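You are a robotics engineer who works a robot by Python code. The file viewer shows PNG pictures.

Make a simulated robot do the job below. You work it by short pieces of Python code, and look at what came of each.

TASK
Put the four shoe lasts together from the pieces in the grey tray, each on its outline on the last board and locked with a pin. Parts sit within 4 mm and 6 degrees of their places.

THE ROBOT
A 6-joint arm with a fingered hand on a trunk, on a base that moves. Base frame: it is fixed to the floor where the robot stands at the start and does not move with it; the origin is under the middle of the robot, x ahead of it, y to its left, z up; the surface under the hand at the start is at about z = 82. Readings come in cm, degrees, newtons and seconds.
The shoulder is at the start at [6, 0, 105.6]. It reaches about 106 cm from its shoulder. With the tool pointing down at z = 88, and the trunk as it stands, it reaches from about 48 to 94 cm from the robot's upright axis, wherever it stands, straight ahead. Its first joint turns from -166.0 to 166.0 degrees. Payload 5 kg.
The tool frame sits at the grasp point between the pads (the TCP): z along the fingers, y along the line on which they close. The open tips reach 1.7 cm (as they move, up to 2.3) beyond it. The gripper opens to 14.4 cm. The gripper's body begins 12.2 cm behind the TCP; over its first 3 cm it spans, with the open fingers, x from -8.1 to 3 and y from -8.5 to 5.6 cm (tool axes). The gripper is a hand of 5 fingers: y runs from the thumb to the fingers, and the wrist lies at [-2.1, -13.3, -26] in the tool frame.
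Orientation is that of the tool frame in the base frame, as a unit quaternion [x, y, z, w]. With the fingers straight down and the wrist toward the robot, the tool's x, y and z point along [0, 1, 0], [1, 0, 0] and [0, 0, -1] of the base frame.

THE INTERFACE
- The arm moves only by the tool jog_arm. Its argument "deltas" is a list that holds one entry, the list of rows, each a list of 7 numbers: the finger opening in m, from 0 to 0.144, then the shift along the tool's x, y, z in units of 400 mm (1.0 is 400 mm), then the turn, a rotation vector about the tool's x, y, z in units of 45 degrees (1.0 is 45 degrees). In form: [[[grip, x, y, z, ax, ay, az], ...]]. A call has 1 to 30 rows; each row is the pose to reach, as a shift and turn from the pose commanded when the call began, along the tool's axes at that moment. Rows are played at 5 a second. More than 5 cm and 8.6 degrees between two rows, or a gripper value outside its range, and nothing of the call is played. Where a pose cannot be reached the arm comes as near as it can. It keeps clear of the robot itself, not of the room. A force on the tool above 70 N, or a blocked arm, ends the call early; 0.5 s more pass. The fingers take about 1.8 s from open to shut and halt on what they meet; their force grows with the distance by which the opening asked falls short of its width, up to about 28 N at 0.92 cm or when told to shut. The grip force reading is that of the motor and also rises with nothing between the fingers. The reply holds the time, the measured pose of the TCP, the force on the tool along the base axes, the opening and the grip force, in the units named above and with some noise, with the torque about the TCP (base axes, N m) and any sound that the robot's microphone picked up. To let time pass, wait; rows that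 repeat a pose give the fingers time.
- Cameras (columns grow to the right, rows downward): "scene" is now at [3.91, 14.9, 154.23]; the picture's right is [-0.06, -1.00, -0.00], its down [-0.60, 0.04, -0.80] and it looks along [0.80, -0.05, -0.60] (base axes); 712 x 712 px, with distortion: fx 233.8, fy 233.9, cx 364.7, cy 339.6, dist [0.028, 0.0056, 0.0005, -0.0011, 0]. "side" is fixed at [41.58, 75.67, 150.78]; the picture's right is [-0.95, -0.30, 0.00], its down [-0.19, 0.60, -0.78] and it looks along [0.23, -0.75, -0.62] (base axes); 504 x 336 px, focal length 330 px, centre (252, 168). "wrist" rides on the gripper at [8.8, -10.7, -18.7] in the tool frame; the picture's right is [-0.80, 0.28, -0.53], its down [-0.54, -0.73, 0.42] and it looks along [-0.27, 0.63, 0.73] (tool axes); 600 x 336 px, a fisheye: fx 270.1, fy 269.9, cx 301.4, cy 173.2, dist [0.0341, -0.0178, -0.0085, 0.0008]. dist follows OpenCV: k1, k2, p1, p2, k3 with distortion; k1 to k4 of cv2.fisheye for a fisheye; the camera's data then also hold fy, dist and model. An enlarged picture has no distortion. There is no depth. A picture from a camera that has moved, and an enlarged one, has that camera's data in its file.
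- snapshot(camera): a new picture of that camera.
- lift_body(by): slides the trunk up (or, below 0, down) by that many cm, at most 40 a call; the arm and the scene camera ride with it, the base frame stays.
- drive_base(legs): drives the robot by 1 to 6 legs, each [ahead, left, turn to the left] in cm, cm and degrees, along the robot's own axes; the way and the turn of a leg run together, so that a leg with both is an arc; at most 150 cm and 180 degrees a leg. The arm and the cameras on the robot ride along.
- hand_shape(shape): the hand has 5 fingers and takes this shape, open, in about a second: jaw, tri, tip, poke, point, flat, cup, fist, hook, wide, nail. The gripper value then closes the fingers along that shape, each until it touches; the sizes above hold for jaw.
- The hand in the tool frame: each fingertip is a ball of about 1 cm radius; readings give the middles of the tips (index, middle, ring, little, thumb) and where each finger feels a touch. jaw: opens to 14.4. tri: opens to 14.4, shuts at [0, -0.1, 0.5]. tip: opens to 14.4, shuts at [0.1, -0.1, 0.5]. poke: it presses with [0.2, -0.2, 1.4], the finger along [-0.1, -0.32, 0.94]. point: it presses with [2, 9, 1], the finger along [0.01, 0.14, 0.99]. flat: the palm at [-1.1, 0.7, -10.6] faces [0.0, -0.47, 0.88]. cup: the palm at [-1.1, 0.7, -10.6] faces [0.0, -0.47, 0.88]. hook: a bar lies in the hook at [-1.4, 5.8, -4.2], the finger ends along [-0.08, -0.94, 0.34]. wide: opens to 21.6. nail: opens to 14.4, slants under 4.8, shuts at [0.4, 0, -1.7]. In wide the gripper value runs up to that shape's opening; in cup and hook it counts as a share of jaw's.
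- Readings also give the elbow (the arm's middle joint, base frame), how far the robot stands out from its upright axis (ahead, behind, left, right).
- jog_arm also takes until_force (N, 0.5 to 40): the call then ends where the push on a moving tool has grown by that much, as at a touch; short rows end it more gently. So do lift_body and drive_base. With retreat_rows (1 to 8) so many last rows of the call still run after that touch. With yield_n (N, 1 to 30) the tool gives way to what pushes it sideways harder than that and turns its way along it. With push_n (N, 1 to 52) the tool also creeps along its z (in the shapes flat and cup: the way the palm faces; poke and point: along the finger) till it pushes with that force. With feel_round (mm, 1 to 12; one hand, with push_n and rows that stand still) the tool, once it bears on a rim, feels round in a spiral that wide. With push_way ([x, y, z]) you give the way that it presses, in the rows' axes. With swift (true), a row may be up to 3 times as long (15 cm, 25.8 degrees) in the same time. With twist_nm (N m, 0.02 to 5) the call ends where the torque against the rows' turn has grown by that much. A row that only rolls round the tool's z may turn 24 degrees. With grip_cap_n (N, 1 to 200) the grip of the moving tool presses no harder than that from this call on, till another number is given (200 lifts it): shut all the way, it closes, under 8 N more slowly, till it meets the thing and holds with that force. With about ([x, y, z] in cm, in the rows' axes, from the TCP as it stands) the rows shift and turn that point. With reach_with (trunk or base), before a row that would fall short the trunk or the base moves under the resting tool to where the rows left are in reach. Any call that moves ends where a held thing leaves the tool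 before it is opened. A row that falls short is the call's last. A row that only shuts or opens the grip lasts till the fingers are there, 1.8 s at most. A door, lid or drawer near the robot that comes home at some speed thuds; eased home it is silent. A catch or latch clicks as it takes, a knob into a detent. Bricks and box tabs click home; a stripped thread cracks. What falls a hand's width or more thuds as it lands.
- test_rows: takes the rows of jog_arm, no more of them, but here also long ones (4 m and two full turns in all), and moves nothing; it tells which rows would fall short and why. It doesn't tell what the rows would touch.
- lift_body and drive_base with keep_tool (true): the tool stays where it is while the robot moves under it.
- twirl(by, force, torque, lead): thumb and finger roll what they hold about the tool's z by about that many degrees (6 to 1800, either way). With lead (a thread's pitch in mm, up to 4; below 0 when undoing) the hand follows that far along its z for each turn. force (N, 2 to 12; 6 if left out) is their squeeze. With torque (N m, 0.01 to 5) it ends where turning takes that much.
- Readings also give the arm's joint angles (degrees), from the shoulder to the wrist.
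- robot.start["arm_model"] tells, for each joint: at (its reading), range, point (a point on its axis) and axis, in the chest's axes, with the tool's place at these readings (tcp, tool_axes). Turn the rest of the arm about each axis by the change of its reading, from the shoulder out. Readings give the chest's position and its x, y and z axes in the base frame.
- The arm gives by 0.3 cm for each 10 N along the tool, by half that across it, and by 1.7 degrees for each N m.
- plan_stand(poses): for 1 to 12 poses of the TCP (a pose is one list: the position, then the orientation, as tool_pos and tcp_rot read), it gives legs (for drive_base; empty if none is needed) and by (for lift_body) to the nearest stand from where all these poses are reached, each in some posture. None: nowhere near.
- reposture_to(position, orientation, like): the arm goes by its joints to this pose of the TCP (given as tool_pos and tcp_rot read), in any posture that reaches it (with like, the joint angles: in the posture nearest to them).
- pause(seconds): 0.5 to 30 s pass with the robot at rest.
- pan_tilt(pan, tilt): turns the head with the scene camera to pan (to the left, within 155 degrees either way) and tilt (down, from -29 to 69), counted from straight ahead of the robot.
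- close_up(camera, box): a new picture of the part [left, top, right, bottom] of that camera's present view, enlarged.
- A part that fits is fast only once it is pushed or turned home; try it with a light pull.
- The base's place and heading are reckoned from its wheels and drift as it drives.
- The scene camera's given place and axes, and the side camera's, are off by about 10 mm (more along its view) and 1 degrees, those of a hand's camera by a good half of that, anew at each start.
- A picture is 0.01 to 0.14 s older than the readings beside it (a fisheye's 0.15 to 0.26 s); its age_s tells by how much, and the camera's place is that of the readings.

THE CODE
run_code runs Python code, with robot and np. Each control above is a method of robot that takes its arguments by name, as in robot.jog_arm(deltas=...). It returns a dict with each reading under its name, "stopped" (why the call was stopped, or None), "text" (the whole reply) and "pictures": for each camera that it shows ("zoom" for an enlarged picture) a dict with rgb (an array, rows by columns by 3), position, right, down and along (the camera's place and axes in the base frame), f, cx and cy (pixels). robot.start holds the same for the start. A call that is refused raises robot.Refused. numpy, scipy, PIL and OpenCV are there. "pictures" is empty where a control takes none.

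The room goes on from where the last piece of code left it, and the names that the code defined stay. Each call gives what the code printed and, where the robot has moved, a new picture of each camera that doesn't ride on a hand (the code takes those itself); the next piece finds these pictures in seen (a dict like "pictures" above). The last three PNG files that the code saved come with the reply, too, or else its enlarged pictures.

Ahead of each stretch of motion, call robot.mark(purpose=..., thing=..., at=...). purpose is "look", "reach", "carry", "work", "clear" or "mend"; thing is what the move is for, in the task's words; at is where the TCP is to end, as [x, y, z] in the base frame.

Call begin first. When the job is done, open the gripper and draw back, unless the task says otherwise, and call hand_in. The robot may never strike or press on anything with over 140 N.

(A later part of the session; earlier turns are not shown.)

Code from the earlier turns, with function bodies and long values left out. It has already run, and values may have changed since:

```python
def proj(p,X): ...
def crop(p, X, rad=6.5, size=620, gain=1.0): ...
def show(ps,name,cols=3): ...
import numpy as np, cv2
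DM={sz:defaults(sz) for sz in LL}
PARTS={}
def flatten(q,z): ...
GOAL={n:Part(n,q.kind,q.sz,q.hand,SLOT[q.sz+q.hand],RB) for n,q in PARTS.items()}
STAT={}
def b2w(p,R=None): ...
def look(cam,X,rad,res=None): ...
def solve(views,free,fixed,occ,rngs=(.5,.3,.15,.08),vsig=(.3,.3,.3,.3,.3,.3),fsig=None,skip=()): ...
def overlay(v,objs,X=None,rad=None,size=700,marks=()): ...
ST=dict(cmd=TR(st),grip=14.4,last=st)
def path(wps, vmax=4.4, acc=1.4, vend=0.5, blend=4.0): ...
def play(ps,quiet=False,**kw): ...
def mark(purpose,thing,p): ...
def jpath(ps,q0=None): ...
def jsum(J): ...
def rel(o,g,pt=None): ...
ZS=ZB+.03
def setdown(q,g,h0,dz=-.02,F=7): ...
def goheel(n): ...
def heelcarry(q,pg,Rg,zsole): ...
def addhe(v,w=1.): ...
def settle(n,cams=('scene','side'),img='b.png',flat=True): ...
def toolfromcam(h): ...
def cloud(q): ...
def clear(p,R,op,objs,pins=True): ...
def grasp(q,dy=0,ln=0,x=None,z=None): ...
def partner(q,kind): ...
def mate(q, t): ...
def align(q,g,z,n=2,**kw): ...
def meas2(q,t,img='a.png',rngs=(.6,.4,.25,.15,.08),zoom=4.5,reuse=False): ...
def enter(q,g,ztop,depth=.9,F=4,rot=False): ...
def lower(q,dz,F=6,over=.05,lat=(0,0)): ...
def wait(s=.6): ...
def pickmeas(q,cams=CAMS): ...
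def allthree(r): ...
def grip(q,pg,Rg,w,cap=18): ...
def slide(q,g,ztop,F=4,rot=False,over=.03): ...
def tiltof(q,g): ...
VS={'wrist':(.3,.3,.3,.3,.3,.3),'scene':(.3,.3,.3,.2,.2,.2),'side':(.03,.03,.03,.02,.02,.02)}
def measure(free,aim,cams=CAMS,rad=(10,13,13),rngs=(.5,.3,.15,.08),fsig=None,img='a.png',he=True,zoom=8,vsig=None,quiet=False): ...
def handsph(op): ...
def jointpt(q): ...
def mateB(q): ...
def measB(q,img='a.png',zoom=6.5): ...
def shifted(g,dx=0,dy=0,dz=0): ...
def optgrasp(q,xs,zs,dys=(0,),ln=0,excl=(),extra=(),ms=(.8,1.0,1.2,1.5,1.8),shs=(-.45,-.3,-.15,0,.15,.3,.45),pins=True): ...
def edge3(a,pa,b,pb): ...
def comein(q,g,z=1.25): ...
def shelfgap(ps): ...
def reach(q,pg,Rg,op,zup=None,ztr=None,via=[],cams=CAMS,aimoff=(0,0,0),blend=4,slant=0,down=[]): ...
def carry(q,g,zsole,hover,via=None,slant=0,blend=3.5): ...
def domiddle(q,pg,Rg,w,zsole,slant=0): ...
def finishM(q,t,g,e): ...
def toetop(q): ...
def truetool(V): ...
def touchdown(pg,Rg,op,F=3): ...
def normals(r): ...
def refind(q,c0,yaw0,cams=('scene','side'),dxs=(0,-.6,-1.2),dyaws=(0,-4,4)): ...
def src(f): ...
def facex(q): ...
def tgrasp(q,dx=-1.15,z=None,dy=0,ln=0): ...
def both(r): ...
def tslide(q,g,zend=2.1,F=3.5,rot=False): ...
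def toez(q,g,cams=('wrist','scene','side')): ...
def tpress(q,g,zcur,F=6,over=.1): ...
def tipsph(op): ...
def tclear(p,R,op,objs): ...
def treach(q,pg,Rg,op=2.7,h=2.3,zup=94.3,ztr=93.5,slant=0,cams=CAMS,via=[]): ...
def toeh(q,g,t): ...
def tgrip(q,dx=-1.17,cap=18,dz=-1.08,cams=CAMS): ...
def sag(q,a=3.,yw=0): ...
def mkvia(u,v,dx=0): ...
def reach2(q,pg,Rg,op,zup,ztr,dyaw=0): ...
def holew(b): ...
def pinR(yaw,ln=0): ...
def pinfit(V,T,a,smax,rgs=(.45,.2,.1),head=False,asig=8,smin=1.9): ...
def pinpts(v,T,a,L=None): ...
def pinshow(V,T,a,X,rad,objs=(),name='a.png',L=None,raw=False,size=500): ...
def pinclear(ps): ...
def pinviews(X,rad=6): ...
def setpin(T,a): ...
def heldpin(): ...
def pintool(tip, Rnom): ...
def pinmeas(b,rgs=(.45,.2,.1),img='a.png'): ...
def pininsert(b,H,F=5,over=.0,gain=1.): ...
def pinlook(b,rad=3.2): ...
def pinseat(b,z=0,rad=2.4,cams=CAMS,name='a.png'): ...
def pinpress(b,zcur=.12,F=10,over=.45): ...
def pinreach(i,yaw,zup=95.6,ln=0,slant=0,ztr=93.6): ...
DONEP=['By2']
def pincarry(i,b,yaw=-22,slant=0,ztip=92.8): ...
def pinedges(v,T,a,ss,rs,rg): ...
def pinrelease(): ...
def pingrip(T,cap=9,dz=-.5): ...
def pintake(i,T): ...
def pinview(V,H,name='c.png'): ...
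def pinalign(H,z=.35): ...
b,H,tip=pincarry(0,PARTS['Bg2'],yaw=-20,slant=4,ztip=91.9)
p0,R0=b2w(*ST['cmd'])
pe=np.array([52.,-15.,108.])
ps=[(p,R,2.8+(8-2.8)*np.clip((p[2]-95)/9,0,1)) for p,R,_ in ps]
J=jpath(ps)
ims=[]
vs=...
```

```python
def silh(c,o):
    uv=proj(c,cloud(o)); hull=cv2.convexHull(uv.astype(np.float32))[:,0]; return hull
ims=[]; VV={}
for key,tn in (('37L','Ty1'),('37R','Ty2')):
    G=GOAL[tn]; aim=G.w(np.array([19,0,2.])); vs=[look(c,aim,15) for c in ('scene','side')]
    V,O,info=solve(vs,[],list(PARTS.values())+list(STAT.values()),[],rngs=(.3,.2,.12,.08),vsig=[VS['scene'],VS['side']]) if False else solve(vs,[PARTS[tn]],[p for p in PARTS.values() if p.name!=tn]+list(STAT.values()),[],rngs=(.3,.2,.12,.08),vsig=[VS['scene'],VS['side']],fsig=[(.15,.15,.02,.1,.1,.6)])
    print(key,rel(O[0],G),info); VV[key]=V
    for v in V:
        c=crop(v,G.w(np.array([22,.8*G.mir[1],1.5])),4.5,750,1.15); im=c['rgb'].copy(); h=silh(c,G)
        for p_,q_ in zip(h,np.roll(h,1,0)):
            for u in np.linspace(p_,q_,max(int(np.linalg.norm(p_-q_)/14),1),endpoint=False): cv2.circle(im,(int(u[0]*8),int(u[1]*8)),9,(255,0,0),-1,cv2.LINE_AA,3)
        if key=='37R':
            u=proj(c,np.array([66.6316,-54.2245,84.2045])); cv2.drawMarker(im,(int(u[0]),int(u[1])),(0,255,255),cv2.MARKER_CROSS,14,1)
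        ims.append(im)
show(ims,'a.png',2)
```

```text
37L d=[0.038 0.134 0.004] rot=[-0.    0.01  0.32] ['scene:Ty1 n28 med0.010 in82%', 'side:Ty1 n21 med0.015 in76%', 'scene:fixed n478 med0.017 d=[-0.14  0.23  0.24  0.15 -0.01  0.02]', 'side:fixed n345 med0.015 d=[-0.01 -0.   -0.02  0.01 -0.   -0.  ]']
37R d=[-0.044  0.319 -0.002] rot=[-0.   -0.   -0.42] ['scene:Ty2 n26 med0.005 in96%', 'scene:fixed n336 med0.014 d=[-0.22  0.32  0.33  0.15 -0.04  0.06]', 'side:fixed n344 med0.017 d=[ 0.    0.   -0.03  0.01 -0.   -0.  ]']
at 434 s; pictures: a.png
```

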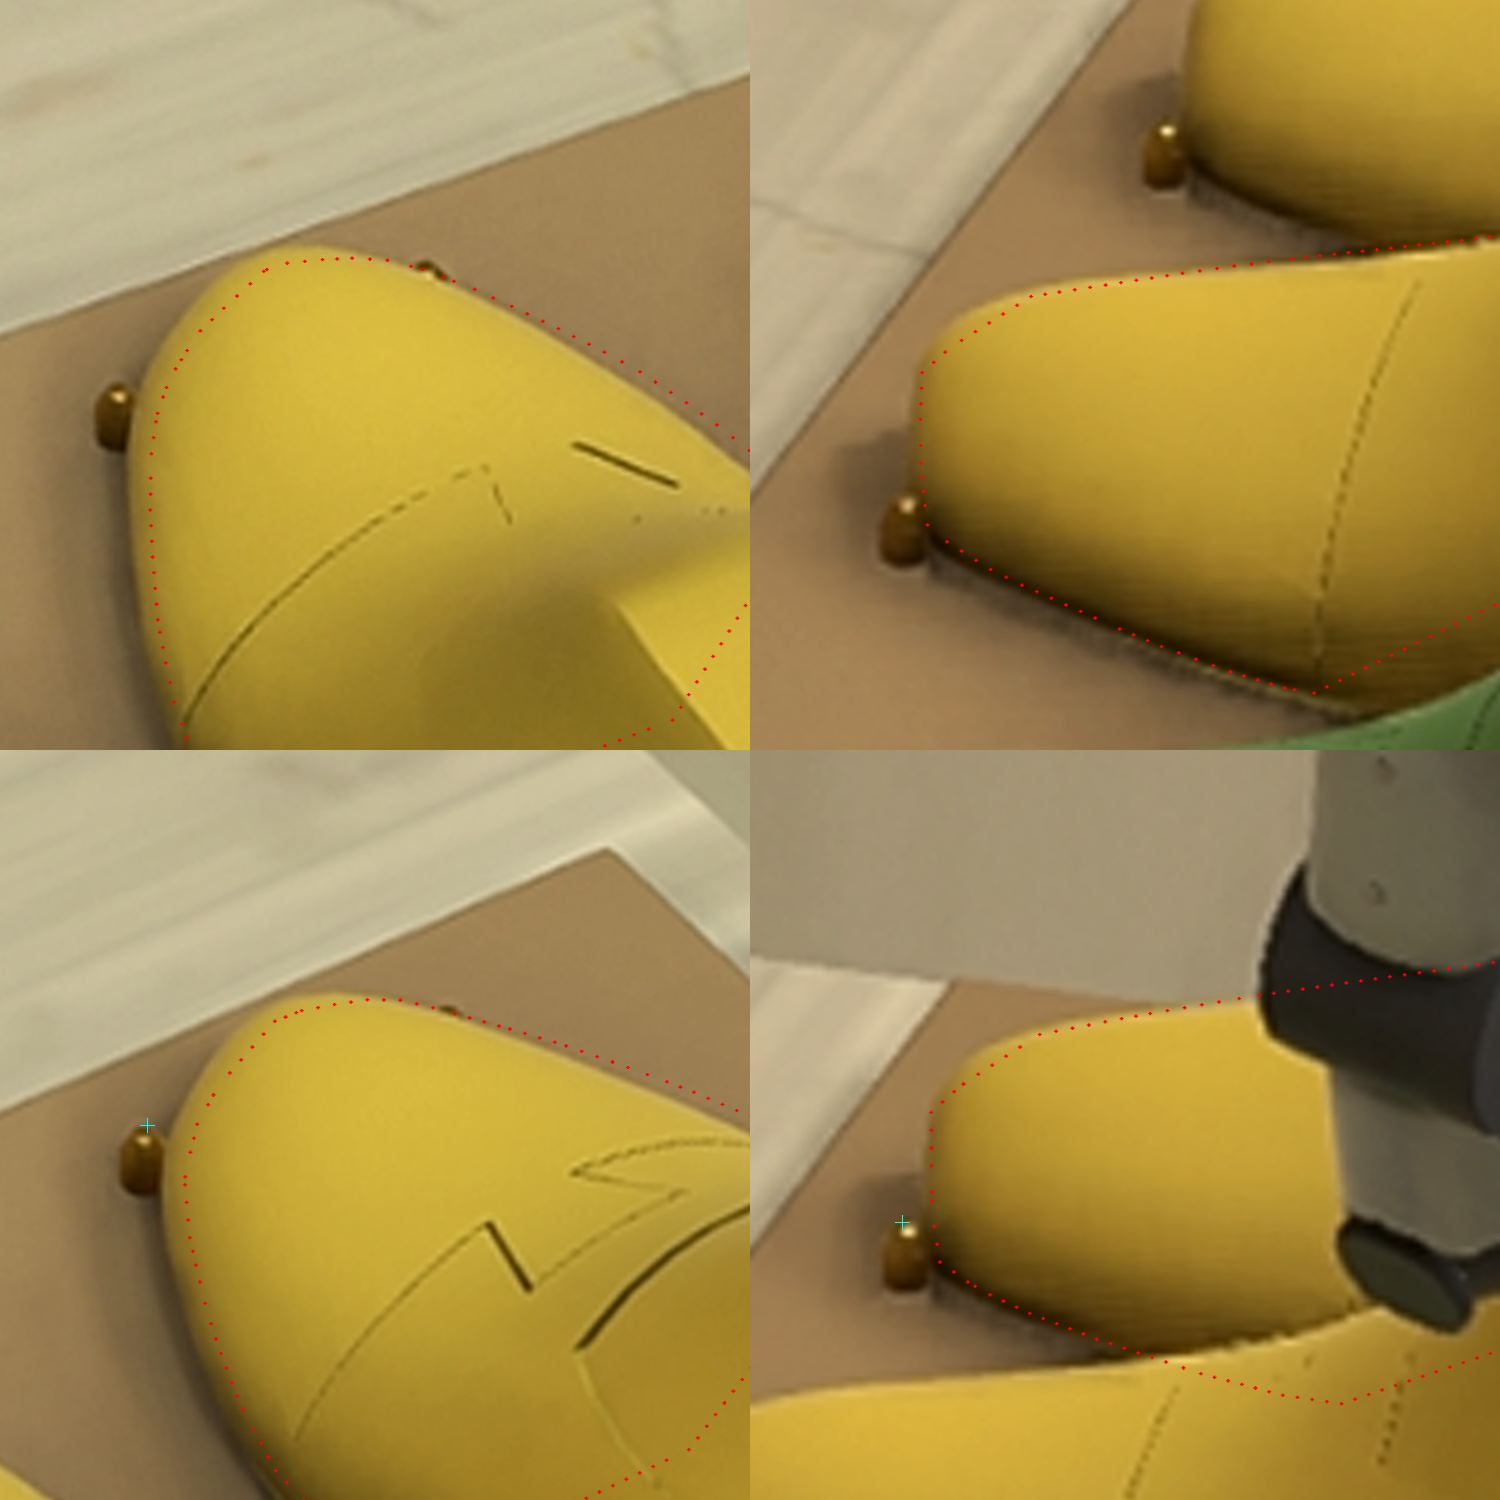

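Request:
hand_in()

```text
Handed in.
```

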